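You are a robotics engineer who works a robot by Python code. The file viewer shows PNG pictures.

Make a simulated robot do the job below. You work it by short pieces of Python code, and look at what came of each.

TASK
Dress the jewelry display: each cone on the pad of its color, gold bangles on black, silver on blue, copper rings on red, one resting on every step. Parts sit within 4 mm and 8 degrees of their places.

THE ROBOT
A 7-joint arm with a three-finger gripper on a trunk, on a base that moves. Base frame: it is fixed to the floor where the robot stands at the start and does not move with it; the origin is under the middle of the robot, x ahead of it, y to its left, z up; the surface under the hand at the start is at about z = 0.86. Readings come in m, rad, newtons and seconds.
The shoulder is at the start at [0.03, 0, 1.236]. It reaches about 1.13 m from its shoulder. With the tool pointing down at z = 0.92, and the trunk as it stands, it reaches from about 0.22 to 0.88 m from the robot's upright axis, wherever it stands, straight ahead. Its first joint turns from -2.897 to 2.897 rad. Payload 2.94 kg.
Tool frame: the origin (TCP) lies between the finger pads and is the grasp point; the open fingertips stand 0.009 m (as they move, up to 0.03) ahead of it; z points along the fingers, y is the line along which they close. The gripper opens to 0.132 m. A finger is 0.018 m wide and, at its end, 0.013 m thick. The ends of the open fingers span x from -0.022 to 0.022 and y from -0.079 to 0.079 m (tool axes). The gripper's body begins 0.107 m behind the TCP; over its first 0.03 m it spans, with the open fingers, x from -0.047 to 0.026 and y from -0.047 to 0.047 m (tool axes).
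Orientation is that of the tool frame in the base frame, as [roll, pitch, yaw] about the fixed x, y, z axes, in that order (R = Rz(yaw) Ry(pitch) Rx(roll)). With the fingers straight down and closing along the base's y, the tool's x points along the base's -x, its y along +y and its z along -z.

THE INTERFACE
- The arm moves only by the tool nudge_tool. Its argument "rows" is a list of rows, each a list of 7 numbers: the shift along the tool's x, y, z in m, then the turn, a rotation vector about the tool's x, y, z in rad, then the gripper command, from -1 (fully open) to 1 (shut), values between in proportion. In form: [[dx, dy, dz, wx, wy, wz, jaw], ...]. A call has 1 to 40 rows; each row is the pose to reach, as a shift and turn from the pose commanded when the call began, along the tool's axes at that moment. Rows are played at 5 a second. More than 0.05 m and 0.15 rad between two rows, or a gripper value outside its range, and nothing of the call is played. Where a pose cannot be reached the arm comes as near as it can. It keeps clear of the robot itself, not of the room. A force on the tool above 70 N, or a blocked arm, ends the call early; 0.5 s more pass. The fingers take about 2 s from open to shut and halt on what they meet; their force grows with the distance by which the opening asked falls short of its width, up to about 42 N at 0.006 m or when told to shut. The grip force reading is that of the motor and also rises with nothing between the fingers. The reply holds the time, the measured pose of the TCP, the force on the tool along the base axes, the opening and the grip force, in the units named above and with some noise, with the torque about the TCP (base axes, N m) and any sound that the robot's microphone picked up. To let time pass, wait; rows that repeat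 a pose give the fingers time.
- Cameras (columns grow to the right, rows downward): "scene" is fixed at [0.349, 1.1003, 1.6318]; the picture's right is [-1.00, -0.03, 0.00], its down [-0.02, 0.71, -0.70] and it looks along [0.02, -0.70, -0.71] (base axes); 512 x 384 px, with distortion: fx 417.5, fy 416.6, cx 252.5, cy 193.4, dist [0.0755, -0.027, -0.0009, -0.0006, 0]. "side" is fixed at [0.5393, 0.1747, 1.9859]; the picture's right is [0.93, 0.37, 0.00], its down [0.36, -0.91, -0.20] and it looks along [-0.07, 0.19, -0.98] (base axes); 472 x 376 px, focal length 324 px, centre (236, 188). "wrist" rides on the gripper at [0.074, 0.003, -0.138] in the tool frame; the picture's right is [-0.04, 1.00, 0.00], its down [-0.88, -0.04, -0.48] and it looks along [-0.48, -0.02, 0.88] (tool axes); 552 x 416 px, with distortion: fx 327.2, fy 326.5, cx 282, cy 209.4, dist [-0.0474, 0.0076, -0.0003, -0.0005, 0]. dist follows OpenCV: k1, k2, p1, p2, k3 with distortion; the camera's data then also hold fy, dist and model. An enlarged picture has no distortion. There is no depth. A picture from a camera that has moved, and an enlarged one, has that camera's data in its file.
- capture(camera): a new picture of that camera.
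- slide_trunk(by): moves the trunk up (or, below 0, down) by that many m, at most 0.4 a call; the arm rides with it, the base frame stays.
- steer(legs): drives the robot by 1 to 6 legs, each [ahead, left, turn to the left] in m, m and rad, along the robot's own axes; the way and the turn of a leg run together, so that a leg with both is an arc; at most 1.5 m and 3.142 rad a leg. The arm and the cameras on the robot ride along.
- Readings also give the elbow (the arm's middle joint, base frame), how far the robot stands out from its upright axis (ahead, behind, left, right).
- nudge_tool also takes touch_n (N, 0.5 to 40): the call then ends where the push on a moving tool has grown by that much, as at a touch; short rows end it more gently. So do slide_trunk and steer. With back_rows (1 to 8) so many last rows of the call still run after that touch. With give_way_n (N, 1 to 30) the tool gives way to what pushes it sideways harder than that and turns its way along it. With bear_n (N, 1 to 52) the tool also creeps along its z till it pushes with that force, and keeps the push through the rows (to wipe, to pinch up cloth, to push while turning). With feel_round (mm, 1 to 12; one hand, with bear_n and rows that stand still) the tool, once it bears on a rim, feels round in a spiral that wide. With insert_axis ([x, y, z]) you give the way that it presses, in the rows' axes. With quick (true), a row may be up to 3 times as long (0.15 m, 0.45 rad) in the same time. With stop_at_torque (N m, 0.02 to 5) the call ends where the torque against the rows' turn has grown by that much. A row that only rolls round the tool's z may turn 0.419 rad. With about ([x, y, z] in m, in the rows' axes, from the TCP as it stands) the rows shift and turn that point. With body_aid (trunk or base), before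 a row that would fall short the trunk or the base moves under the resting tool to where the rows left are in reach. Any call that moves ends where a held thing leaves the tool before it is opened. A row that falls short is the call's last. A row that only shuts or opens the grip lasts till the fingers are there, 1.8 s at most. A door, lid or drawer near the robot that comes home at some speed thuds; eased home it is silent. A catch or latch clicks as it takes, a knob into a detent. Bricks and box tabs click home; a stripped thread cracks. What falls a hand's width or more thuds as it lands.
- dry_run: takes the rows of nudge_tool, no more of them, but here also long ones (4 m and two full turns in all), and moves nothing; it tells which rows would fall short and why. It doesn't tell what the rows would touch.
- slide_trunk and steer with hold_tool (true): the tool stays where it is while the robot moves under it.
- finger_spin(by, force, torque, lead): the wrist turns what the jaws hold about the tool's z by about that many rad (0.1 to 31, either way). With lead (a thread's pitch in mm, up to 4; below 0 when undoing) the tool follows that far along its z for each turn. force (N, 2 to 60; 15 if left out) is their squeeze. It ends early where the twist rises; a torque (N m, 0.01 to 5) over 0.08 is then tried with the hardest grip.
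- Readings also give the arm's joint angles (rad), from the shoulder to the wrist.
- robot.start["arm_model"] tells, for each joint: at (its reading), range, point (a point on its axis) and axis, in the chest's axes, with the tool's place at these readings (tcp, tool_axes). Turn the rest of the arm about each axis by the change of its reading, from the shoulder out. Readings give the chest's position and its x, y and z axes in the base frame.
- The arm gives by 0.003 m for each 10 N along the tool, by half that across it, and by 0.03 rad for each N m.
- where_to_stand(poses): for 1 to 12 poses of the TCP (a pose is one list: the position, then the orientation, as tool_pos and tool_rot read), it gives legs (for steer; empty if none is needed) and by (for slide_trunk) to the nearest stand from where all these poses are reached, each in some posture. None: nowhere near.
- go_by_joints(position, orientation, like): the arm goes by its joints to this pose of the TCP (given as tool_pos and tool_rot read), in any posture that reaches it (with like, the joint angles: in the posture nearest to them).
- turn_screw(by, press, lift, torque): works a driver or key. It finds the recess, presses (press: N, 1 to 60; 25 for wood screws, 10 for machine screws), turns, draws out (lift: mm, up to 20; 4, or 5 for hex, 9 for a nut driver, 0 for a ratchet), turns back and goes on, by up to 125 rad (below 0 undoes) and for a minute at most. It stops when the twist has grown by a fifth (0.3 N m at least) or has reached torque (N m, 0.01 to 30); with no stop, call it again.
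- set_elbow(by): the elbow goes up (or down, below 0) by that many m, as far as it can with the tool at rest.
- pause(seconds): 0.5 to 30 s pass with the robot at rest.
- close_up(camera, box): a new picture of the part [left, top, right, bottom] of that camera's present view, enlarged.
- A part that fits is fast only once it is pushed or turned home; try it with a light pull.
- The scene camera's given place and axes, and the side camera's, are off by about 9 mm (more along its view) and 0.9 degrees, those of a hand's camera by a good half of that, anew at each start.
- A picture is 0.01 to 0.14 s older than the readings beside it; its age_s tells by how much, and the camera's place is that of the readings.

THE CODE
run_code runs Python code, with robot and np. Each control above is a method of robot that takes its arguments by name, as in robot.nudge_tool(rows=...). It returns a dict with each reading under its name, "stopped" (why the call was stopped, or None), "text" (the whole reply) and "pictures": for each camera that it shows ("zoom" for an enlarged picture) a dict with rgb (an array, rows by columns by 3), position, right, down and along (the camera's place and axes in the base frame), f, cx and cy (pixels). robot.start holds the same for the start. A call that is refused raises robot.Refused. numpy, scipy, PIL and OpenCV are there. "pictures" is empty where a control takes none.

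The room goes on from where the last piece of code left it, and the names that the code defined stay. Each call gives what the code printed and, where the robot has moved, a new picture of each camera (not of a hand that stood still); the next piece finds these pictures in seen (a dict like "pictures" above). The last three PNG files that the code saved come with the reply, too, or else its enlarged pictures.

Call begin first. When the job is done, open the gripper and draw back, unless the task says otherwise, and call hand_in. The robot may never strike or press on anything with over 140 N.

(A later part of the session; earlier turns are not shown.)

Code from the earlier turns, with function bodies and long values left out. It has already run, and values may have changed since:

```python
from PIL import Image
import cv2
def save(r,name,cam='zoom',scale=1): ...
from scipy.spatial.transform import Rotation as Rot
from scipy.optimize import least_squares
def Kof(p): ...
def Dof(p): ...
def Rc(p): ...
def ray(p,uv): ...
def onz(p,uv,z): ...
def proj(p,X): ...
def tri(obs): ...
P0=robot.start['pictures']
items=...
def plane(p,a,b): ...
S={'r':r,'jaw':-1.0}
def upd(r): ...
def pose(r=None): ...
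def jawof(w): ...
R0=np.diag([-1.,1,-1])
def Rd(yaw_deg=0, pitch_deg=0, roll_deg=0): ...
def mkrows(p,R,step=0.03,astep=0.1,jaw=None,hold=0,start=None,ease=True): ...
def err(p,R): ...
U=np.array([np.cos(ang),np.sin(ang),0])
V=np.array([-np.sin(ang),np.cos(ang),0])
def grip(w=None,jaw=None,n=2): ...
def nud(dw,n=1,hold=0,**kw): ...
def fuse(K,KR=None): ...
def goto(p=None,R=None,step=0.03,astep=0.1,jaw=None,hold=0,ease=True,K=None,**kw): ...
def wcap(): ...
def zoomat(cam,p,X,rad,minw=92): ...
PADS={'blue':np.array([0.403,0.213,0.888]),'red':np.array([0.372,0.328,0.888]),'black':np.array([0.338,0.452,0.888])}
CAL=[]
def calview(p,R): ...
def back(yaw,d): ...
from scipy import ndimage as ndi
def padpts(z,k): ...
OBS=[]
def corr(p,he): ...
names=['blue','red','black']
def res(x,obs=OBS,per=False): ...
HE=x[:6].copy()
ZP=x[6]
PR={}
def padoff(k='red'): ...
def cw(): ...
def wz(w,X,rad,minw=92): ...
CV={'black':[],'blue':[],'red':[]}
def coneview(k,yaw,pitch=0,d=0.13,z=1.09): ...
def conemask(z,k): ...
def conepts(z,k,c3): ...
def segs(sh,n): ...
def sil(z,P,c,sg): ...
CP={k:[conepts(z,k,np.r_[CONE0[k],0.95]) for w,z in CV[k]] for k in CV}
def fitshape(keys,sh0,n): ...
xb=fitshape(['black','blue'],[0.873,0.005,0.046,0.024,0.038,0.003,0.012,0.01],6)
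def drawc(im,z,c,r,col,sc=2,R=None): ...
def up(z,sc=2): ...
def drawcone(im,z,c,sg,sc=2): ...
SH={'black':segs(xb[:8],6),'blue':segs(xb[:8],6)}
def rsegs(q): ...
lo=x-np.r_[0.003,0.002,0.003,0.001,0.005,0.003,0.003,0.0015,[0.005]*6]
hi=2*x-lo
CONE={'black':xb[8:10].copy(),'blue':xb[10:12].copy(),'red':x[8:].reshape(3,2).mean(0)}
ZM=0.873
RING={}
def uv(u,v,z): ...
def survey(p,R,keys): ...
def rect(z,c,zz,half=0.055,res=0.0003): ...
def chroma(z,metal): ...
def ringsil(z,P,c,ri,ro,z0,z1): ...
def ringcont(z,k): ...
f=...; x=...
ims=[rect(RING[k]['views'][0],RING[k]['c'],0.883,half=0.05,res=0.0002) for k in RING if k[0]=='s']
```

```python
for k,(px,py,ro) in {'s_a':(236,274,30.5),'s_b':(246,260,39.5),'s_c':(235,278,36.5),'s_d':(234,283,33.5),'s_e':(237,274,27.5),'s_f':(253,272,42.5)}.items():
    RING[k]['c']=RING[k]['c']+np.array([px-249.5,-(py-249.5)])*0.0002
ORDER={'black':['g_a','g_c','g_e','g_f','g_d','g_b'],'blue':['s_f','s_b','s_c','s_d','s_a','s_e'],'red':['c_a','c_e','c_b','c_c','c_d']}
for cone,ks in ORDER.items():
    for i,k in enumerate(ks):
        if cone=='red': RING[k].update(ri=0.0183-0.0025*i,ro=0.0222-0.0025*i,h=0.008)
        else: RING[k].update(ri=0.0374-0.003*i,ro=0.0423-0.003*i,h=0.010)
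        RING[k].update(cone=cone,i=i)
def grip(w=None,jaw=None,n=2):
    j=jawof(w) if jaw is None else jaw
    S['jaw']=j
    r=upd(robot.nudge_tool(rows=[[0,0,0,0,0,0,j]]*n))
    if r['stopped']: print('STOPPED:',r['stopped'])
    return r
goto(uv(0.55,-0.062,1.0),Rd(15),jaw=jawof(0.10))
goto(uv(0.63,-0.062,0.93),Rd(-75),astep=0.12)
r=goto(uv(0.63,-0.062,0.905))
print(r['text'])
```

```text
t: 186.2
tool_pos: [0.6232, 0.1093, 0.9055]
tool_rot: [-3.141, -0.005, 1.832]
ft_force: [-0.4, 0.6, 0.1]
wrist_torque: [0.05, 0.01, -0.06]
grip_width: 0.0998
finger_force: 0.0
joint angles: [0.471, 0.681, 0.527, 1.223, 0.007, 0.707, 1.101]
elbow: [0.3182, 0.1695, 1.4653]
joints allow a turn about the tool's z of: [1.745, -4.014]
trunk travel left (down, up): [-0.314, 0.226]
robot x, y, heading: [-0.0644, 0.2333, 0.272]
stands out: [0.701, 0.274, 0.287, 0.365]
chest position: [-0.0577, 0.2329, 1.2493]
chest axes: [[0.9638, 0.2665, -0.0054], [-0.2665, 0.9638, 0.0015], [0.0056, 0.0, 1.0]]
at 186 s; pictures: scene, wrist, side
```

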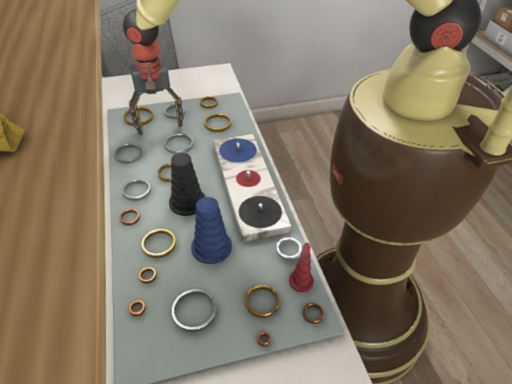

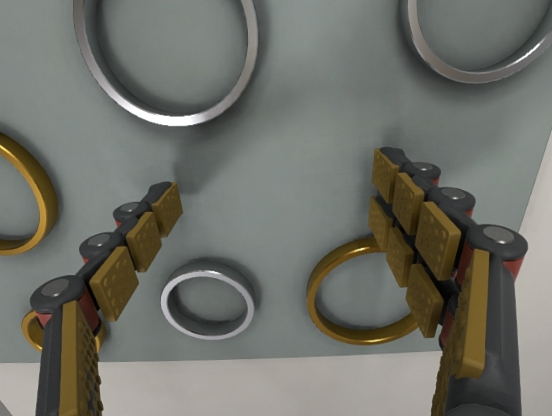

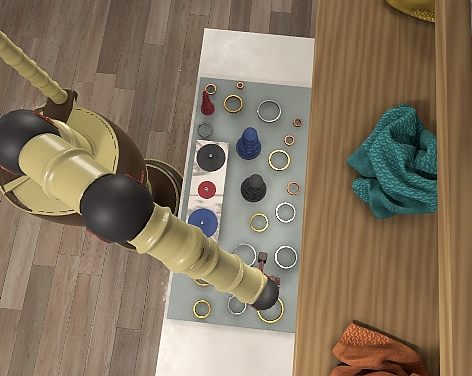

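```python
TIP={}
pxy=uv(0.63,-0.062,0)
def meanF(t=0.5):
    r=upd(robot.pause(seconds=t)); return np.array(r['mean force'])
for w in (0.10,0.085,0.07,0.055,0.04,0.025):
    goto(pxy+[0,0,0.908],Rd(-75)); grip(w)
    r=goto(pxy+[0,0,0.885],step=0.002,ease=False,touch_n=2.5)
    z1=r['tool_pos'][2]; F=meanF(); TIP[w]=(z1,pose()[0][2],F[2]); print(w,r['ft_force'],z1,pose()[0],F)
    if w==0.10: print(r['text'])
goto(pxy+[0,0,0.93],Rd(-75))
```

```text
STOPPED: stopped in row 10: the force on the tool changed by as much as was asked; the commanded pose now lies on the row's line, as far along as the tool got
0.1 [0.4, 0.5, 0.6] 0.8929 [0.6245 0.1086 0.894 ] [ 0.23 -0.02  0.4 ]
t: 189.8
tool_pos: [0.6253, 0.1081, 0.8929]
tool_rot: [-3.141, -0.005, 1.832]
ft_force: [0.4, 0.5, 0.6]
wrist_torque: [-0.02, 0.0, -0.02]
grip_width: 0.0998
finger_force: 0.1
joint angles: [0.471, 0.703, 0.529, 1.208, 0.007, 0.696, 1.103]
elbow: [0.3296, 0.167, 1.4566]
joints allow a turn about the tool's z of: [1.745, -4.014]
trunk travel left (down, up): [-0.314, 0.226]
robot x, y, heading: [-0.0644, 0.2333, 0.272]
stands out: [0.703, 0.274, 0.287, 0.366]
chest position: [-0.0575, 0.2328, 1.2493]
chest axes: [[0.9638, 0.2665, -0.0055], [-0.2664, 0.9638, 0.0016], [0.0058, -0.0001, 1.0]]
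stopped in row 10: the force on the tool changed by as much as was asked; the commanded pose now lies on the row's line, as far along as the tool got
STOPPED: stopped in row 8: the force on the tool changed by as much as was asked; the commanded pose now lies on the row's line, as far along as the tool got
0.085 [1.5, -0.5, 0.9] 0.8983 [0.6228 0.109  0.8983] [0.05 0.02 0.15]
STOPPED: stopped in row 5: the force on the tool changed by as much as was asked; the commanded pose now lies on the row's line, as far along as the tool got
0.07 [-0.1, 0.0, 0.8] 0.9007 [0.6229 0.1083 0.9007] [ 0.08 -0.36  0.2 ]
STOPPED: stopped in row 5: the force on the tool changed by as much as was asked; the commanded pose now lies on the row's line, as far along as the tool got
0.055 [-0.1, -0.5, 0.5] 0.9026 [0.623  0.1078 0.9026] [-0.05 -0.01  0.22]
STOPPED: stopped in row 5: the force on the tool changed by as much as was asked; the commanded pose now lies on the row's line, as far along as the tool got
0.04 [-0.5, 0.8, 0.0] 0.9022 [0.6238 0.1084 0.9023] [-0.11 -0.09  0.59]
STOPPED: stopped in row 5: the force on the tool changed by as much as was asked; the commanded pose now lies on the row's line, as far along as the tool got
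0.025 [-0.5, -0.9, 1.2] 0.9012 [0.6239 0.11   0.9012] [-0.5   0.36  0.27]
at 211 s; pictures: scene, wrist, side
```

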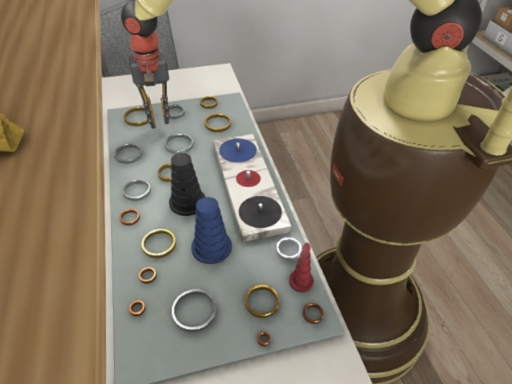

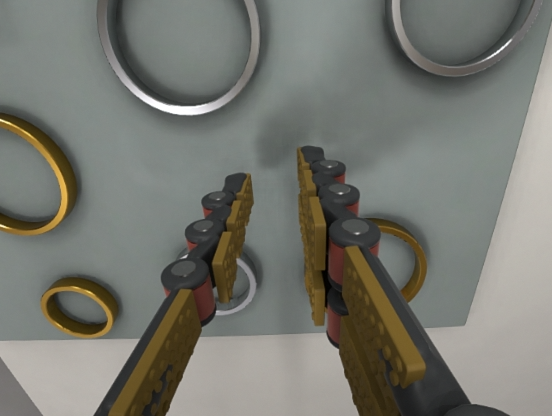

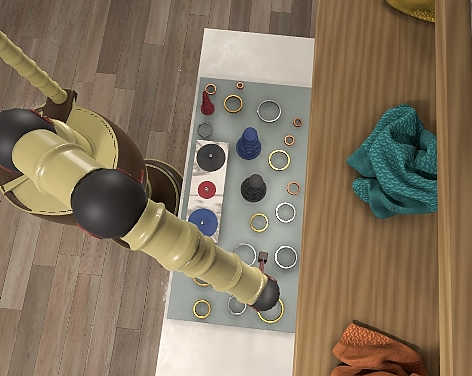

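```python
def tip(w): 
    L=0.0595; return 0.030-(L-np.sqrt(L*L-((w-0.041)/2)**2))
ZM=0.8727
def shifted(sg,dz): return [(a+dz,b+dz,c,d) for a,b,c,d in sg]
def findcone(k,c,dz=0,name=None):
    upd(robot.pause(seconds=0.5)); w=cw(); z=wz(w,np.r_[c,0.95+dz],0.075); sg=shifted(SH[k],dz)
    P=conepts(z,k,np.r_[c,0.96+dz]); f=lambda q:sil(z,P,q,sg); x=np.array(c,float)
    for fs in (1.5,0.3): x=least_squares(f,x,loss='cauchy',f_scale=fs,x_scale=0.001).x
    print(k,'at',x,'moved',(x-c)*1000,'inliers',(np.abs(f(x))<0.4).mean().round(2))
    if name: im=up(z); drawcone(im,z,x,sg); Image.fromarray(im).save(name)
    return x
goto(uv(0.55,-0.03,0.98),Rd(-30),jaw=jawof(0.08))
goto(uv(0.53,0.05,1.075),Rd(15))
goto(np.r_[CONE['black'],1.065]-0.03*U,Rd(15))
c=findcone('black',CONE['black'],name='a.png')
```

```text
black at [0.5106 0.3923] moved [-0.4873  0.6885] inliers 0.8
at 220 s; pictures: scene, wrist, side, a.png
```

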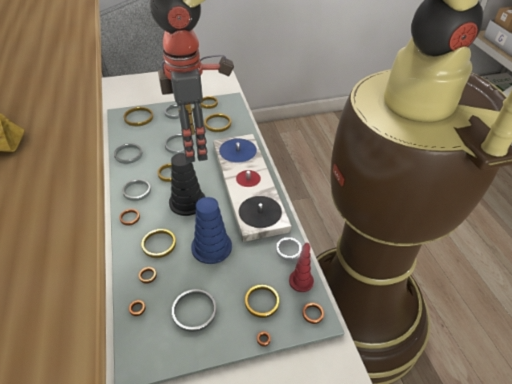

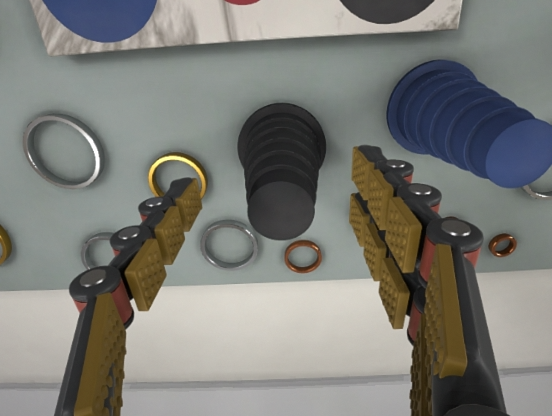

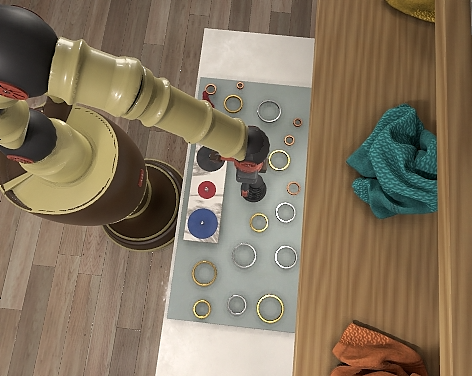

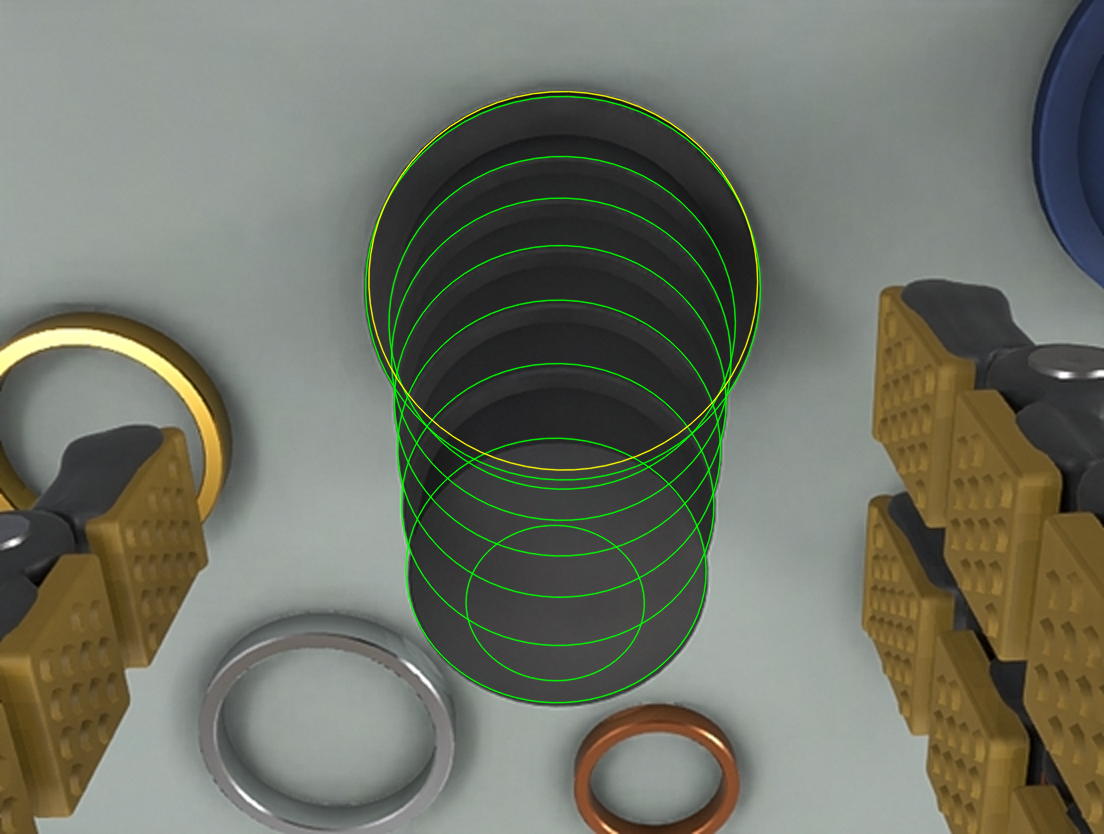

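```python
CONE['black']=c
def softclose(w_from,w_to,step=0.004,hold=3):
    n=max(1,int(np.ceil(abs(w_from-w_to)/step))); ws=np.linspace(w_from,w_to,n+1)[1:]
    rows=[[0,0,0,0,0,0,jawof(w)] for w in ws]; rows+=[rows[-1]]*hold
    S['jaw']=jawof(w_to); r=upd(robot.nudge_tool(rows=rows))
    if r['stopped']: print('STOPPED:',r['stopped'])
    return r
goto(np.r_[c,1.03],Rd(15),jaw=jawof(0.07))
r=goto(np.r_[c,0.9985],Rd(15),step=0.01,touch_n=4)
F0=meanF(1.0); print(F0,err(np.r_[c,0.9985],Rd(15)))
r=softclose(0.07,0.042); print(r['grip_width'],r['finger_force'],meanF())
r=goto(S['cp']+[0,0,0.015],step=0.005); F1=meanF(1.0); print(F1,S['r']['grip_width'],S['r']['finger_force'],S['r']['wrist_torque'])
```

```text
[ 0.23  0.19 -0.13] (array([-0.1842, -0.74  , -2.    ]), array([0.0585, 0.1343, 0.0119]))
0.0497 40.1 [ 0.59 -0.36  2.08]
[ 0.25  0.02 -1.82] 0.0497 39.4 [0.0, -0.02, -0.02]
at 230 s; pictures: scene, wrist, side
```

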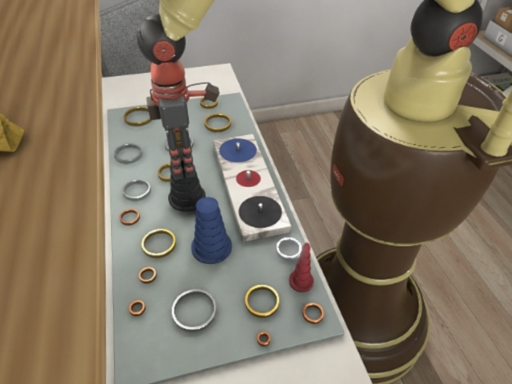

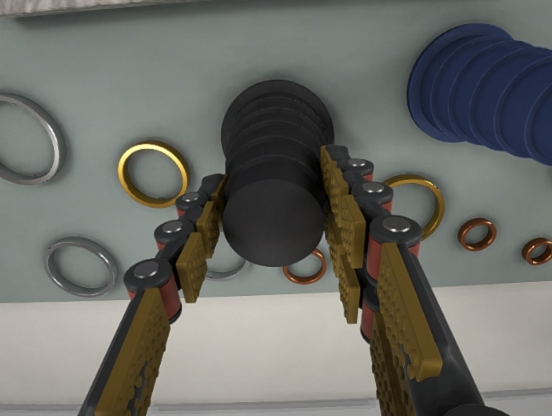

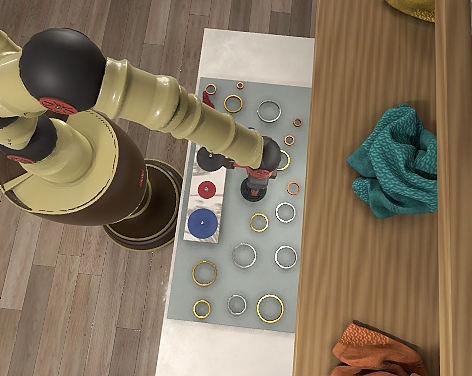

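```python
def totool(z,r=None):
    # express a (corrected) camera picture in the tool frame; independent of the arm's readings
    q=dict(z); q['position']=CAMT['p'].copy(); q['right'],q['down'],q['along']=CAMT['R'].T; return q
# camera in tool frame, averaged over calibration views
ps=[];Rs=[]
for cc in CAL:
    p,R=pose(cc['r']); w=corr(cc['w'],HE); ps.append(R.T@(w['position']-p)); Rs.append(R.T@Rc(w))
CAMT=dict(p=np.mean(ps,0),R=Rot.from_matrix(Rs).mean().as_matrix()); print(CAMT,np.std(ps,0))
def camrel(z,p,R):
    # picture expressed in a frame with origin p and axes R (given in the picture's frame)
    q=dict(z); q['position']=R.T@(z['position']-p); q['right'],q['down'],q['along']=(R.T@Rc(z)).T; return q
def toolpose_of(z):
    R=Rc(z)@CAMT['R'].T; return z['position']-R@CAMT['p'],R
def heldcone(k,zb,name=None,rad=0.06):
    upd(robot.pause(seconds=0.5)); w=cw(); p,R=toolpose_of(w)
    z=wz(w,p+R@[0.005,0,zb*0.45],rad); zt=totool(z); sg=shifted(SH[k],-SH[k][0][0])
    P=conepts(z,k,p+R@[0.0,0,zb*0.5])
    def fr(x): return camrel(zt,np.array([x[0],x[1],zb]),Rot.from_rotvec([x[2],x[3],0]).as_matrix()@R0)
    f=lambda x:sil(fr(x),P,[0,0],sg); x=np.zeros(4)
    for fs in (1.0,0.3): x=least_squares(f,x,loss='cauchy',f_scale=fs,x_scale=[0.001,0.001,0.01,0.01]).x
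    print('base in tool (mm)',x[:2]*1000,'tilt deg',np.degrees(x[2:]),'inliers',(np.abs(f(x))<0.4).mean().round(2))
    if name:
        im=up(z); drawcone(im,fr(x),[0,0],sg)
        for q,e in zip(P,f(x)): cv2.circle(im,(int(q[0]*2+0.5),int(q[1]*2+0.5)),2,(255,0,255) if abs(e)<0.4 else (255,0,0),-1)
        Image.fromarray(im).save(name)
    return x
zb=1.0005-0.873
goto(S['cp']-0.03*U+[0,0,0.03],step=0.015)
goto(S['cp']-0.01*U+[0,0,0.02],step=0.015)
goto(uv(0.46,0.26,0.935+zb),Rd(15),step=0.02)
goto(np.r_[PADS['black'][:2],0.930+zb],Rd(15),step=0.02)
hx=heldcone('black',zb,'a.png')
c0=proj(P0['scene'],PADS['black'])[0]
save(robot.close_up(camera='scene',box=[210,160,310,235]),'b.png',scale=2)
```

```text
{'p': array([ 0.0711,  0.0093, -0.1303]), 'R': array([[-0.0589, -0.8808, -0.4698],
       [ 0.9983, -0.0498, -0.0318],
       [ 0.0046, -0.4709,  0.8822]])} [0.0008 0.0008 0.0009]
base in tool (mm) [9.5651 3.584 ] tilt deg [-1.3638  5.1134] inliers 0.29
at 236 s; pictures: scene, wrist, side, a.png, b.png
```

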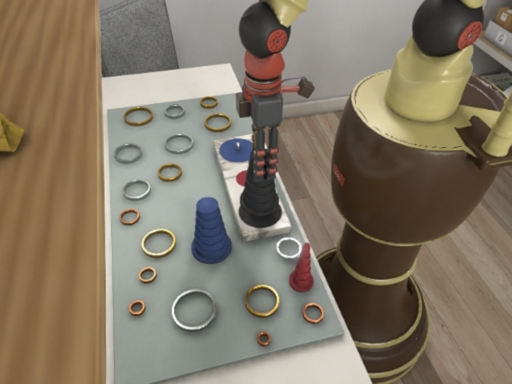

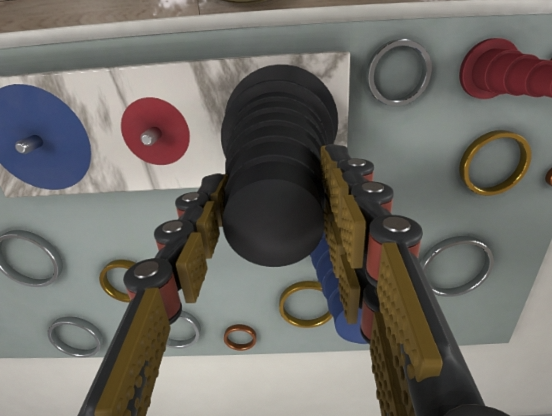

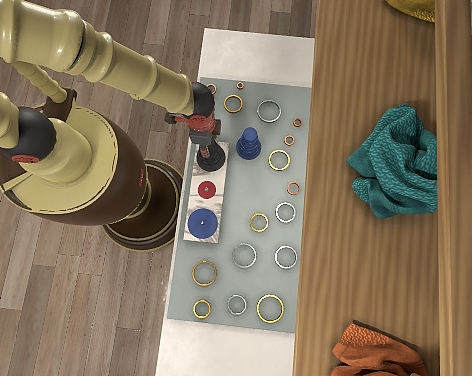

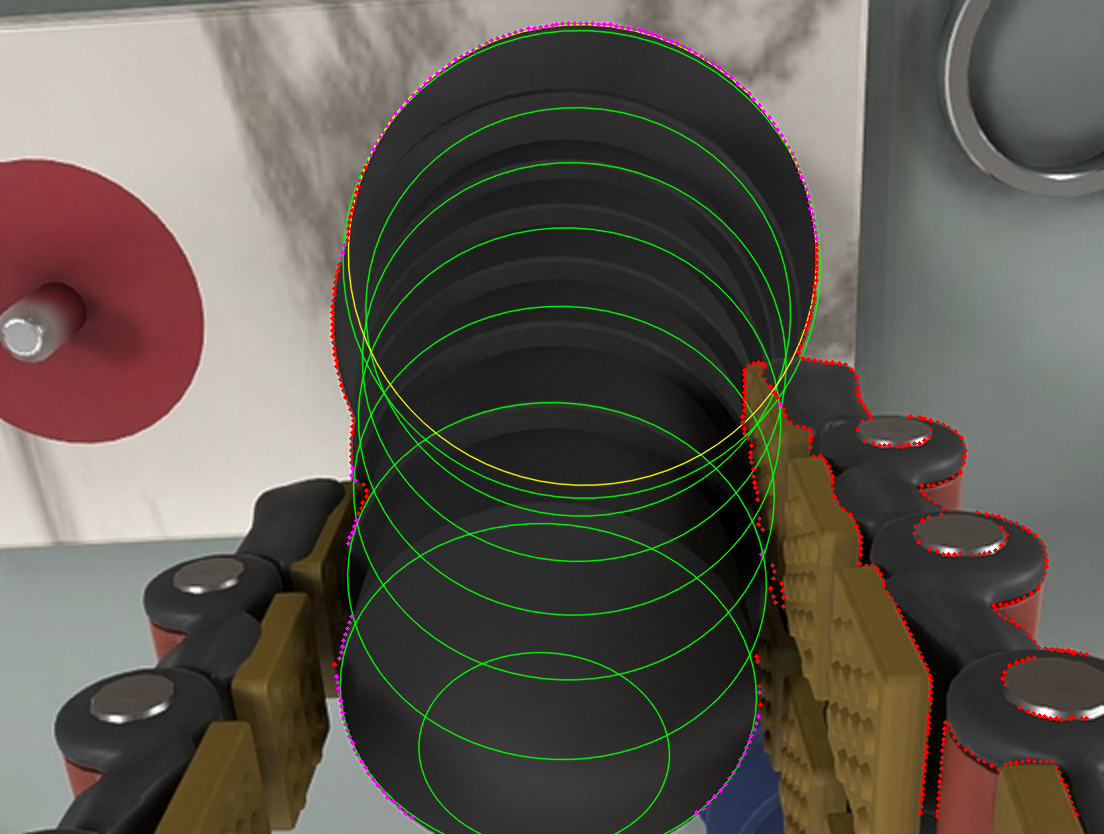

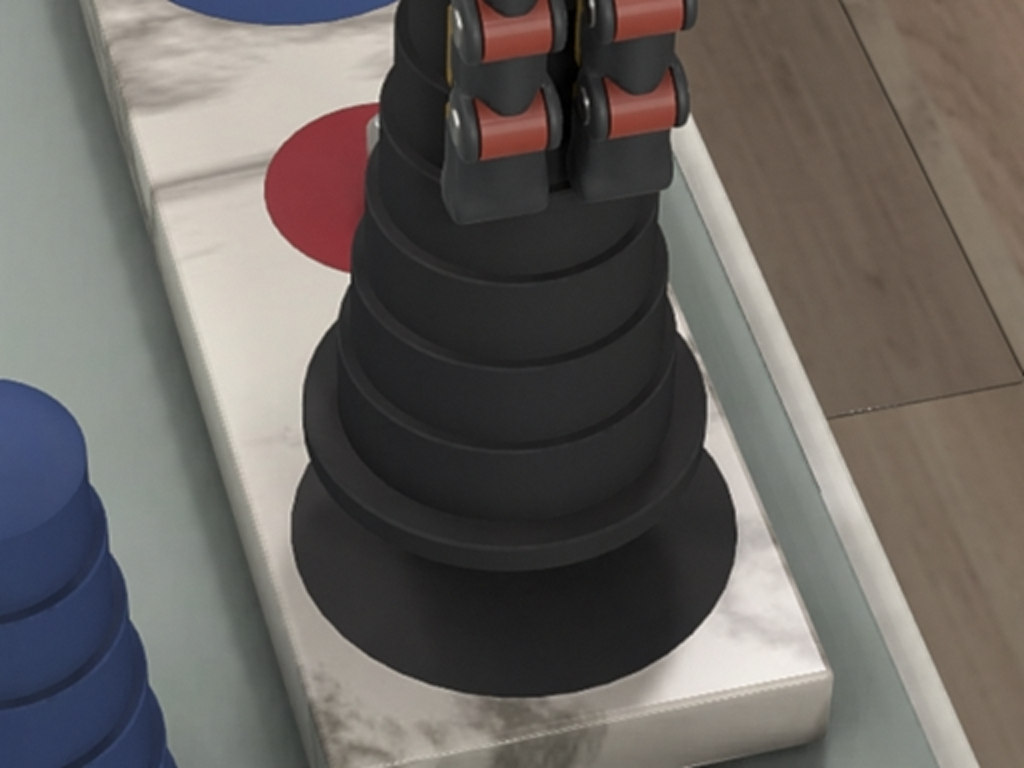

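```python
goto(uv(0.45,0.26,0.935+zb),Rd(15),step=0.02)
goto(uv(0.54,0.22,0.925+zb),Rd(15),step=0.02)
hx=heldcone('black',zb,'a.png',rad=0.066)
for i in range(5):
    goto(S['cp']+[0,0,0.002*(-1)**i]); upd(robot.pause(seconds=0.5))
    r=robot.capture(camera='wrist'); w=r['pictures']['wrist']; p,R=pose(r if 'tool_pos' in r else None)
    print('tool_pos' in r,R.T@(w['position']-p),Rot.from_matrix(CAMT['R'].T@R.T@Rc(w)).as_rotvec())
```

```text
base in tool (mm) [1.0475 0.1614] tilt deg [0.2109 1.0621] inliers 0.23
False [ 0.0733  0.0016 -0.1377] [-0.0065  0.0122 -0.0122]
False [ 0.0737  0.0049 -0.1375] [-0.0075  0.0111 -0.0131]
False [ 0.0739  0.0041 -0.1386] [-0.0058  0.0125 -0.012 ]
False [ 0.0737  0.003  -0.1372] [-0.0056  0.0104 -0.0113]
False [ 0.0744  0.0024 -0.1391] [-0.0061  0.0118 -0.0122]
at 245 s; pictures: scene, wrist, side, a.png
```

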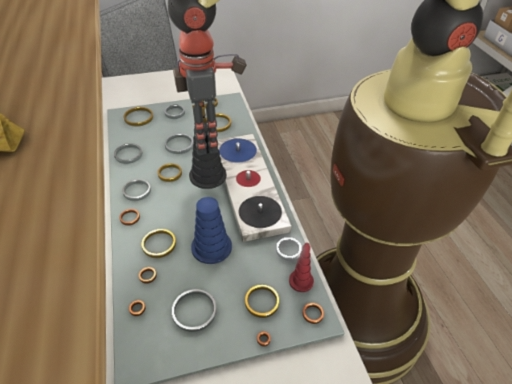

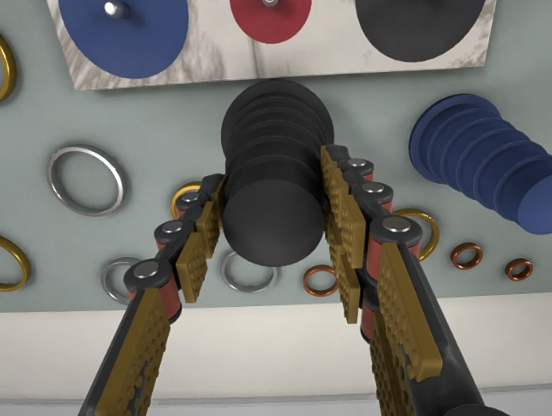

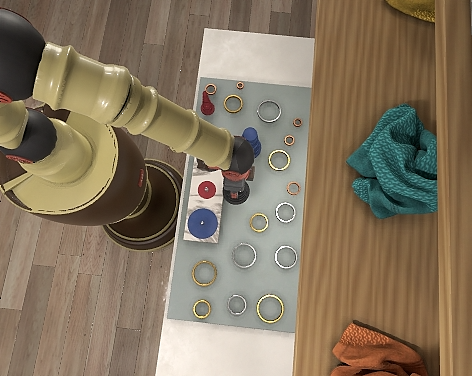

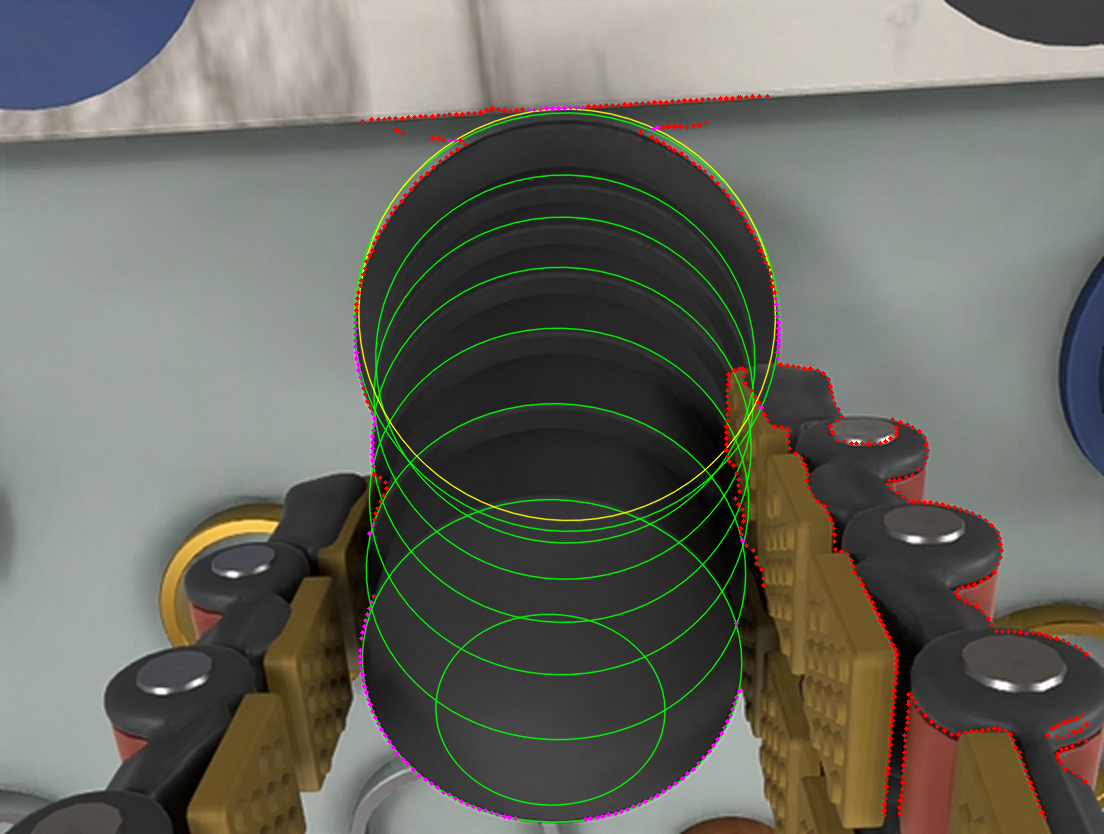

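```python
def withpose(z,p,R,ct=None):
    ct=ct or CAMT
    q=dict(z); q['position']=p+R@ct['p']; q['right'],q['down'],q['along']=(R@ct['R']).T; return q
def ctof(x): return dict(p=CAMT['p']+x[:3],R=CAMT['R']@Rot.from_rotvec(x[3:6]).as_matrix())
def res2(x,per=False):
    ct=ctof(x); out=[]
    for i,k,z,P in OBS:
        j=names.index(k); cx,cy,r=x[7+3*j:10+3*j]
        X=onz(withpose(z,*pose(CAL[i]['r']),ct),P,x[6]); out.append((np.hypot(X[:,0]-cx,X[:,1]-cy)-r)*1000)
    return out if per else np.concatenate(out)
x0=np.r_[np.zeros(6),ZP,np.concatenate([[*PADS[k][:2],PR[k]] for k in names])]
x2=least_squares(res2,x0,loss='soft_l1',f_scale=0.3,x_scale=0.001).x
print(x2[:3]*1000,np.degrees(x2[3:6]),x2[6],x2[7:].reshape(3,3))
for (i,k,z,P),e in zip(OBS,res2(x2,per=True)):
    if k!='red': continue
    j=names.index(k); X=onz(withpose(z,*pose(CAL[i]['r']),ctof(x2)),P,x2[6])
    f=least_squares(lambda c:np.hypot(X[:,0]-c[0],X[:,1]-c[1])-c[2],x2[7+3*j:10+3*j],loss='soft_l1',f_scale=0.0002).x
    print(i,k,len(P),round(np.median(np.abs(e)),2),np.round((f-x2[7+3*j:10+3*j])*1000,2))
```

```text
[ 1.9173 -2.4501 -0.7998] [-0.2511  0.5228 -0.5807] 0.8958637464299641 [[0.3955 0.2188 0.0507]
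 [0.3647 0.3291 0.0313]
 [0.3338 0.4393 0.0506]]
0 red 208 0.13 [-0.21  0.03 -0.07]
1 red 209 0.72 [ 0.31 -0.98 -0.07]
2 red 211 0.54 [ 0.78  0.01 -0.06]
3 red 187 0.03 [-0.01 -0.03  0.01]
4 red 208 0.11 [0.09 0.15 0.07]
5 red 205 0.22 [-0.2   0.23 -0.02]
6 red 205 0.61 [ 0.89  0.15 -0.12]
7 red 203 0.52 [-0.7   0.22 -0.05]
8 red 212 0.57 [ 0.4  -0.7  -0.01]
9 red 184 0.21 [-0.25 -0.05  0.08]
10 red 212 0.26 [-0.16  0.33 -0.01]
11 red 209 0.19 [ 0.22 -0.18  0.04]
12 red 208 0.33 [-0.49  0.18 -0.09]
at 245 s; pictures: none, as the robot has not moved
```

```python
goto(uv(0.46,0.14,0.94+zb),Rd(15),step=0.02)
w=cw(); cc=proj(w,PADS['red'])[0]; box=[int(cc[0]-64),int(cc[1]-48),int(cc[0]+64),int(cc[1]+48)]; print(box)
def padxy(z):
    P=padpts(z,'red'); X=onz(z,P,ZP)
    return (least_squares(lambda c:np.hypot(X[:,0]-c[0],X[:,1]-c[1])-c[2],[*PADS['red'][:2],0.031],loss='soft_l1',f_scale=0.0002).x[:2]-PADS['red'][:2])*1000
pf,Rf=S['cp'].copy(),S['cR'].copy()
for i in range(5):
    r=goto(S['cp']+[0,0,0.002*(-1)**i],K=0)
    for j in range(4):
        if j: r=upd(robot.pause(seconds=0.5))
        zr=robot.close_up(camera='wrist',box=box); z=zr['pictures']['zoom']
        if i==0 and j==0: print(zr['text'], zr.keys())
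        zc=corr(z,HE); p,R=pose(r)
        print(i,j,r['t'],'read',(p-S['cp'])*1000,'pic',(toolpose_of(zc)[0]-S['cp'])*1000,'seen',-padxy(withpose(z,S['cp'],Rf)),z['age_s'])
```

```text
[300, 47, 428, 143]
4.20 times; it has an f, cx and cy of its own dict_keys(['stopped', 'text', '4.20 times; it has an f, cx and cy of its own', 'pictures'])
0 0 247.7 read [ 0.403  -0.9814  1.22  ] pic [-0.0767 -0.5537 -0.0829] seen [-1.831  -0.6987] 0.026
0 1 248.2 read [ 0.403  -1.0814  1.02  ] pic [-0.0767 -0.5224 -0.283 ] seen [-1.8387 -0.7193] 0.034
0 2 248.7 read [ 0.403  -0.9814  1.02  ] pic [-0.0767 -0.5224 -0.283 ] seen [-1.8502 -0.709 ] 0.041
0 3 249.2 read [ 0.403  -0.9814  1.02  ] pic [-0.0767 -0.5224 -0.283 ] seen [-1.8435 -0.71  ] 0.049
1 0 249.7 read [-1.097  -2.3814 -0.08  ] pic [ 0.2046 -1.0381 -0.0922] seen [-1.9832 -1.2209] 0.051
1 1 250.2 read [-1.197  -2.2814  0.22  ] pic [ 0.1827 -1.0381  0.239 ] seen [-1.8362 -1.2212] 0.025
1 2 250.7 read [-1.097  -2.2814  0.22  ] pic [ 0.1671 -1.0381  0.239 ] seen [-1.8093 -1.2058] 0.033
1 3 251.2 read [-1.097  -2.2814  0.22  ] pic [ 0.1671 -1.0381  0.239 ] seen [-1.7902 -1.2121] 0.04
2 0 251.9 read [-0.497  -0.7814 -0.08  ] pic [-1.7706 -1.663  -1.0608] seen [-1.9048 -1.4913] 0.024
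2 1 252.4 read [-0.497  -0.8814 -0.08  ] pic [-1.6863 -1.8786 -1.0608] seen [-1.7923 -1.6541] 0.032
2 2 252.9 read [-0.497  -0.8814 -0.08  ] pic [-1.6863 -1.863  -1.0608] seen [-1.8266 -1.6688] 0.04
2 3 253.4 read [-0.497  -0.8814 -0.08  ] pic [-1.6863 -1.863  -1.0608] seen [-1.8297 -1.6674] 0.048
3 0 253.9 read [-1.297  -1.6814 -0.78  ] pic [-0.3704 -1.688  -1.8604] seen [-1.6709 -1.6822] 0.032
3 1 254.4 read [-1.397  -1.7814 -0.78  ] pic [-0.4548 -1.7349 -1.8604] seen [-1.6987 -1.7921] 0.04
3 2 254.9 read [-1.397  -1.7814 -0.78  ] pic [-0.3548 -1.8192 -1.8604] seen [-1.6968 -1.8011] 0.048
3 3 255.4 read [-1.397  -1.7814 -0.78  ] pic [-0.3548 -1.8192 -1.7604] seen [-1.6965 -1.7991] 0.022
4 0 256.1 read [-0.397  -0.9814 -0.68  ] pic [-0.4234 -1.4381 -1.014 ] seen [-2.5573 -1.3773] 0.039
4 1 256.6 read [-0.197  -0.9814 -0.88  ] pic [-0.1859 -1.4225 -1.2453] seen [-2.1766 -1.2552] 0.047
4 2 257.1 read [-0.097  -0.9814 -0.88  ] pic [-0.2015 -1.4225 -1.2453] seen [-2.1815 -1.2872] 0.022
4 3 257.6 read [-0.097  -0.9814 -0.88  ] pic [-0.1859 -1.3225 -1.2453] seen [-2.1915 -1.2783] 0.029
at 258 s; pictures: scene, wrist, side, 496_zoom.png, 498_zoom.png, 500_zoom.png
```

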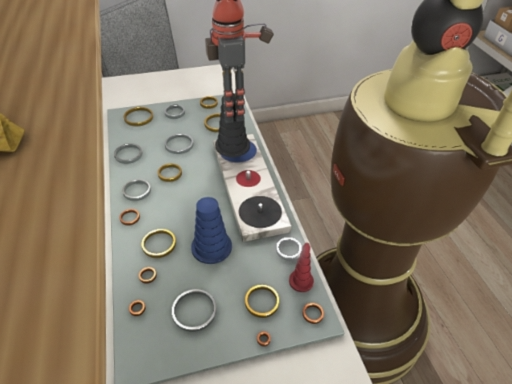

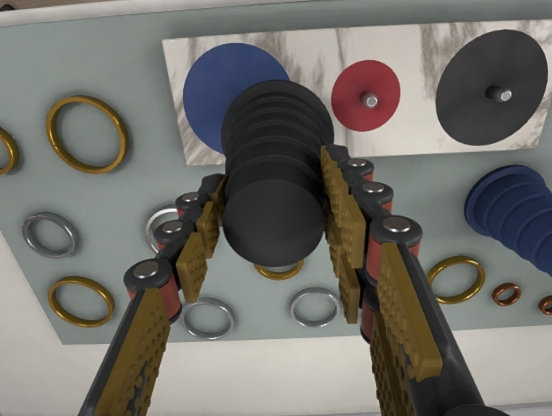

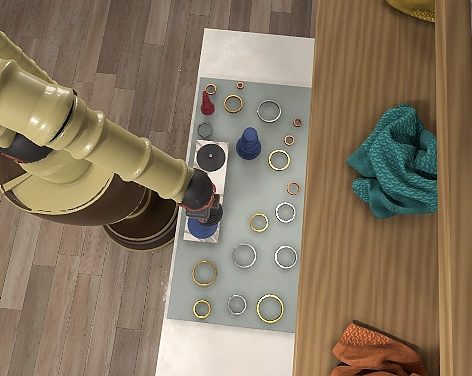

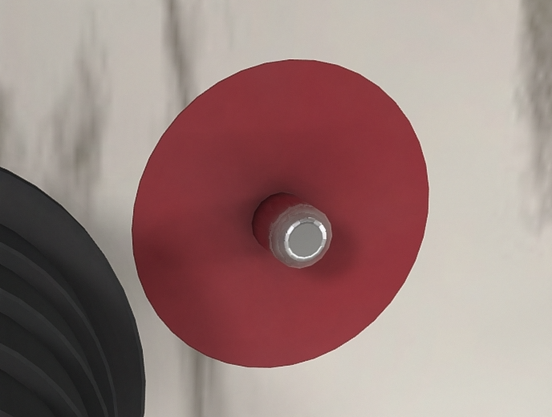

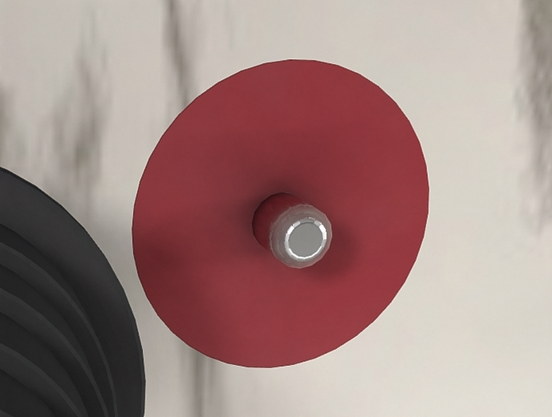

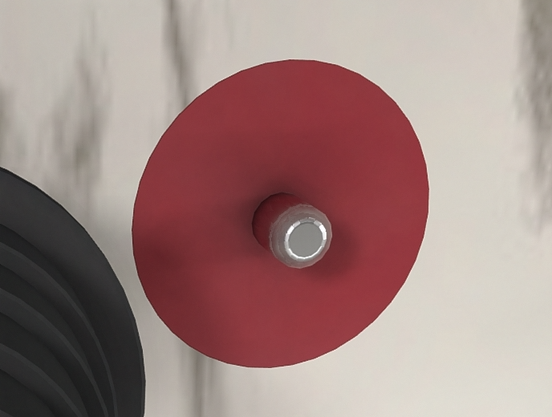

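```python
NOMT=dict(p=np.array([0.074,0.003,-0.138]),R=Rot.from_matrix([pose(cc['r'])[1].T@Rc(cc['w']) for cc in CAL]).mean().as_matrix())
print(np.mean([pose(cc['r'])[1].T@(cc['w']['position']-pose(cc['r'])[0]) for cc in CAL],0))
def rawpose(w):
    R=Rc(w)@NOMT['R'].T; return w['position']-R@NOMT['p'],R
def avgpose(r,w):
    p1,R1=pose(r); p2,R2=rawpose(w); return (p1+p2)/2,Rot.from_matrix([R1,R2]).mean().as_matrix()
print(np.std([Rot.from_matrix(pose(cc['r'])[1].T@rawpose(cc['w'])[1]).as_rotvec() for cc in CAL],0))
AP=[avgpose(cc['r'],cc['w']) for cc in CAL]; nv=len(CAL)
def ct3(x): return dict(p=NOMT['p']+x[:3],R=NOMT['R']@Rot.from_rotvec(x[3:6]).as_matrix())
def res3(x):
    ct=ct3(x); out=[]; e=x[16:].reshape(nv,6)
    for i,k,z,P in OBS:
        j=names.index(k); cx,cy,r=x[7+3*j:10+3*j]
        X=onz(withpose(z,AP[i][0]+e[i,:3],Rot.from_rotvec(e[i,3:]).as_matrix()@AP[i][1],ct),P[::3],x[6]); d=(np.hypot(X[:,0]-cx,X[:,1]-cy)-r)*1000
        out.append(np.sign(d)*np.sqrt(np.log1p((d/0.15)**2))*0.5)
    out.append((e/np.r_[[0.00045]*3,[0.0007]*3]).ravel())
    return np.concatenate(out)
def res3q(x):
    ct=ct3(x); out=[]; e=x[16:].reshape(nv,6)
    for (i,k,z,P),m in zip(OBS,INL):
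        j=names.index(k); cx,cy,r=x[7+3*j:10+3*j]
        X=onz(withpose(z,AP[i][0]+e[i,:3],Rot.from_rotvec(e[i,3:]).as_matrix()@AP[i][1],ct),P[m][::3],x[6]); out.append((np.hypot(X[:,0]-cx,X[:,1]-cy)-r)*1000/0.25)
    out.append((e/np.r_[[0.00045]*3,[0.0007]*3]).ravel())
    return np.concatenate(out)
INL=[]
for i,k,z,P in OBS:
    E=cv2.fitEllipse(P.astype(np.float32)); X=onz(corr(z,HE),P,ZP)
    g=lambda c:np.hypot(X[:,0]-c[0],X[:,1]-c[1])-c[2]
    f=least_squares(g,[*PADS[k][:2],PR[k]],loss='soft_l1',f_scale=0.0002).x; INL.append(np.abs(g(f))<0.0005)
x0=np.r_[np.zeros(6),ZP,np.concatenate([[*PADS[k][:2],PR[k]] for k in names]),np.zeros(6*nv)]
s3=least_squares(res3q,x0,x_scale=0.001); x3=s3.x
cov=np.linalg.inv(s3.jac.T@s3.jac); sd=np.sqrt(np.diag(cov))
print(x3[:3]*1000,sd[:3]*1000,np.degrees(x3[3:6]),np.degrees(sd[3:6]),x3[6],sd[6],x3[7:16].reshape(3,3))
print(x3[16:].reshape(nv,6)*1000, np.std(s3.fun[:-6*nv])*0.25)
print(ct3(x3),CAMT)
```

```text
[ 0.0741  0.0035 -0.1374]
[0.0014 0.0013 0.0013]
[-1.4652  4.5793  6.4288] [0.4231 0.2725 1.4636] [ 0.162  -0.306   0.1912] [0.0223 0.0548 0.0983] 0.8952776658536459 0.0006407948048898742 [[0.395  0.2187 0.0507]
 [0.3645 0.3291 0.0313]
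 [0.334  0.4395 0.0507]]
[[ 0.1214  0.1092  0.1389 -0.0094 -0.0927  0.9248]
 [-0.0084  0.12    0.7684 -0.2385 -0.2234 -0.4586]
 [-0.2816 -0.2446  0.4996 -0.4169 -0.1415 -0.8361]
 [-0.0054 -0.2392 -0.3197  0.1436  0.0891  0.212 ]
 [ 0.1136  0.3996 -0.1877  0.1048 -0.1234 -0.2613]
 [ 0.7379  0.1028 -0.631   0.6785 -0.2359 -0.0966]
 [-0.6241 -0.1142  0.105  -0.1145  0.4647 -0.3755]
 [ 0.4671 -0.1065  0.6036 -0.5317  0.0275 -0.8635]
 [-0.6123 -0.0313 -0.523  -0.2394  0.2003 -0.0844]
 [-0.0733  0.123  -0.0595  0.0244  0.2151 -0.1009]
 [-0.1747 -0.1799 -0.3606  0.17    0.1094  1.2001]
 [ 0.0584  0.0335 -0.4698  1.1974  0.0802 -0.1269]
 [ 0.2814  0.0276  0.4358 -0.4207 -0.2534  0.9625]] 0.05747141432683039
{'p': array([ 0.0725,  0.0076, -0.1316]), 'R': array([[-0.049 , -0.8799, -0.4727],
       [ 0.9988, -0.0416, -0.026 ],
       [ 0.0032, -0.4734,  0.8808]])} {'p': array([ 0.0711,  0.0093, -0.1303]), 'R': array([[-0.0589, -0.8808, -0.4698],
       [ 0.9983, -0.0498, -0.0318],
       [ 0.0046, -0.4709,  0.8822]])}
at 258 s; pictures: none, as the robot has not moved
```

```python
CAMT=ct3(x3); ZP=x3[6]
for j,k in enumerate(names): PADS[k]=np.array([x3[7+3*j],x3[8+3*j],ZP]); PR[k]=x3[9+3*j]
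S.update(Pp=1e-6,Pr=1e-6,picfused=False)
def kfuse(p,R):
    K=S['Pp']/(S['Pp']+0.0006**2); S['Pp']*=1-K; S['cp']=S['cp']+K*(p-S['cp'])
    K=S['Pr']/(S['Pr']+0.0011**2); S['Pr']*=1-K
    S['cR']=Rot.from_rotvec(K*Rot.from_matrix(R@S['cR'].T).as_rotvec()).as_matrix()@S['cR']
def goto(p=None,R=None,step=0.03,astep=0.1,jaw=None,hold=0,ease=True,quiet=False,**kw):
    p0,Ra=S['cp'],S['cR']
    p=p0 if p is None else np.array(p,float); R=Ra if R is None else R
    rows=mkrows(p,R,step,astep,jaw,hold,start=(p0,Ra),ease=ease)
    if len(rows)>40:
        pm=(p0+p)/2; Rm=Ra@Rot.from_rotvec(Rot.from_matrix(Ra.T@R).as_rotvec()/2).as_matrix()
        r=goto(pm,Rm,step,astep,jaw,0,ease,quiet,**kw)
        if r['stopped']: return r
        return goto(p,R,step,astep,jaw,hold,ease,quiet,**kw)
    r=upd(robot.nudge_tool(rows=rows,**kw))
    if jaw is not None: S['jaw']=jaw
    S['picfused']=False
    if r['stopped']:
        if not quiet: print('STOPPED:',r['stopped'][:70],r['tool_pos'],r['ft_force'])
        pm,Rm=pose(); d=p-p0; t=np.clip((pm-p0)@d/max(d@d,1e-12),0,1)
        S['cp']=p0+t*d; S['cR']=Ra@Rot.from_rotvec(t*Rot.from_matrix(Ra.T@R).as_rotvec()).as_matrix()
        if np.linalg.norm(S['cp']-pm)>0.004: S['cp'],S['cR']=pm,Rm; S['Pp']=1e-6; S['Pr']=2e-6
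        S['Pp']+=0.0003**2
    else:
        S['cp'],S['cR']=p.copy(),R.copy()
        d=np.linalg.norm(p-p0); a=np.linalg.norm(Rot.from_matrix(Ra.T@R).as_rotvec())
        S['Pp']+=0.0001**2+(0.008*d)**2+(0.002*a)**2; S['Pr']+=0.0002**2+(0.01*d)**2+(0.003*a)**2
        kfuse(*pose())
    if 'heard' in r['text'] or 'sound' in r['text']: print([l for l in r['text'].split('\n') if 'heard' in l or 'sound' in l])
    return r
def cw():
    w=wcap()
    if not S['picfused']: kfuse(*rawpose(w)); S['picfused']=True
    return withpose(w,S['cp'],S['cR'])
def wz(w,X,rad,minw=92):
    z=zoomat('wrist',w,X,rad,minw); z=dict(z)
    for k in ('position','right','down','along'): z[k]=w[k]
    return z
goto(uv(0.57,0.20,0.93+zb),Rd(15),step=0.02)
hx=heldcone('black',zb,'a.png',rad=0.066)
```

```text
base in tool (mm) [-0.5503 -0.6189] tilt deg [0.1082 0.4172] inliers 0.38
at 260 s; pictures: scene, wrist, side, a.png
```

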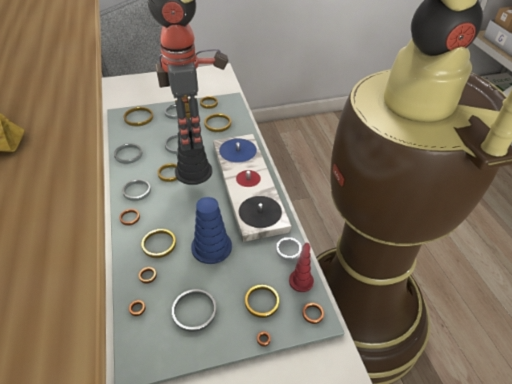

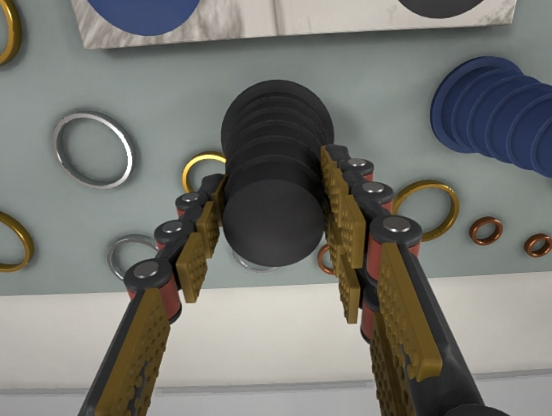

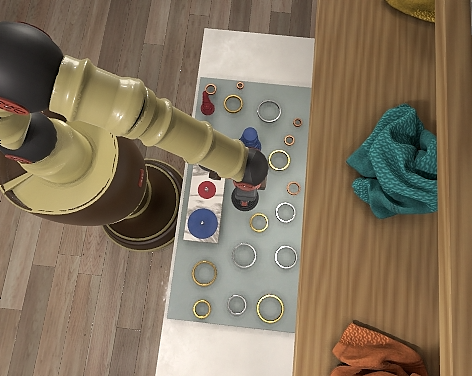

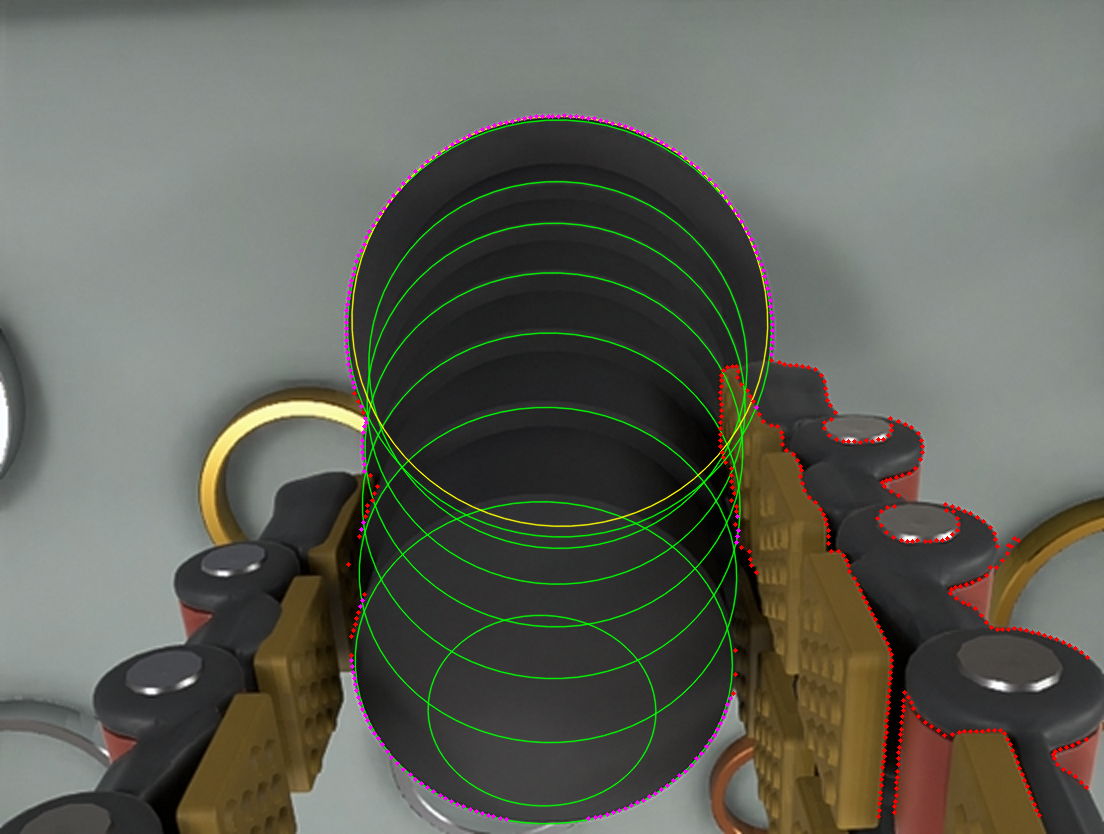

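```python
def seenpad(k):
    upd(robot.pause(seconds=0.5)); w=cw(); z=wz(w,PADS[k],PR[k]*1.35); P=padpts(z,k); X=onz(z,P,ZP)
    g=lambda c:np.hypot(X[:,0]-c[0],X[:,1]-c[1])-PR[k]; f=PADS[k][:2]
    for fs in (0.001,0.0002): f=least_squares(g,f,loss='cauchy',f_scale=fs,x_scale=0.001).x
    print('pad',k,'seen off by',(f-PADS[k][:2])*1000,'inliers',(np.abs(g(f))<0.0003).sum(),len(X)); return f-PADS[k][:2]
Rt=Rd(15); hb=np.array([hx[0],hx[1],zb])
goto(uv(0.47,0.25,0.935+zb),Rt,step=0.02)
goto(PADS['black']+[0,0,0.035]-Rt@hb,Rt,step=0.02)
o1=seenpad('black'); o2=seenpad('red')
```

```text
pad black seen off by [0.0672 0.4434] inliers 116 157
pad red seen off by [-0.1035  0.5122] inliers 211 211
at 265 s; pictures: scene, wrist, side, 511_zoom.png, 514_zoom.png
```

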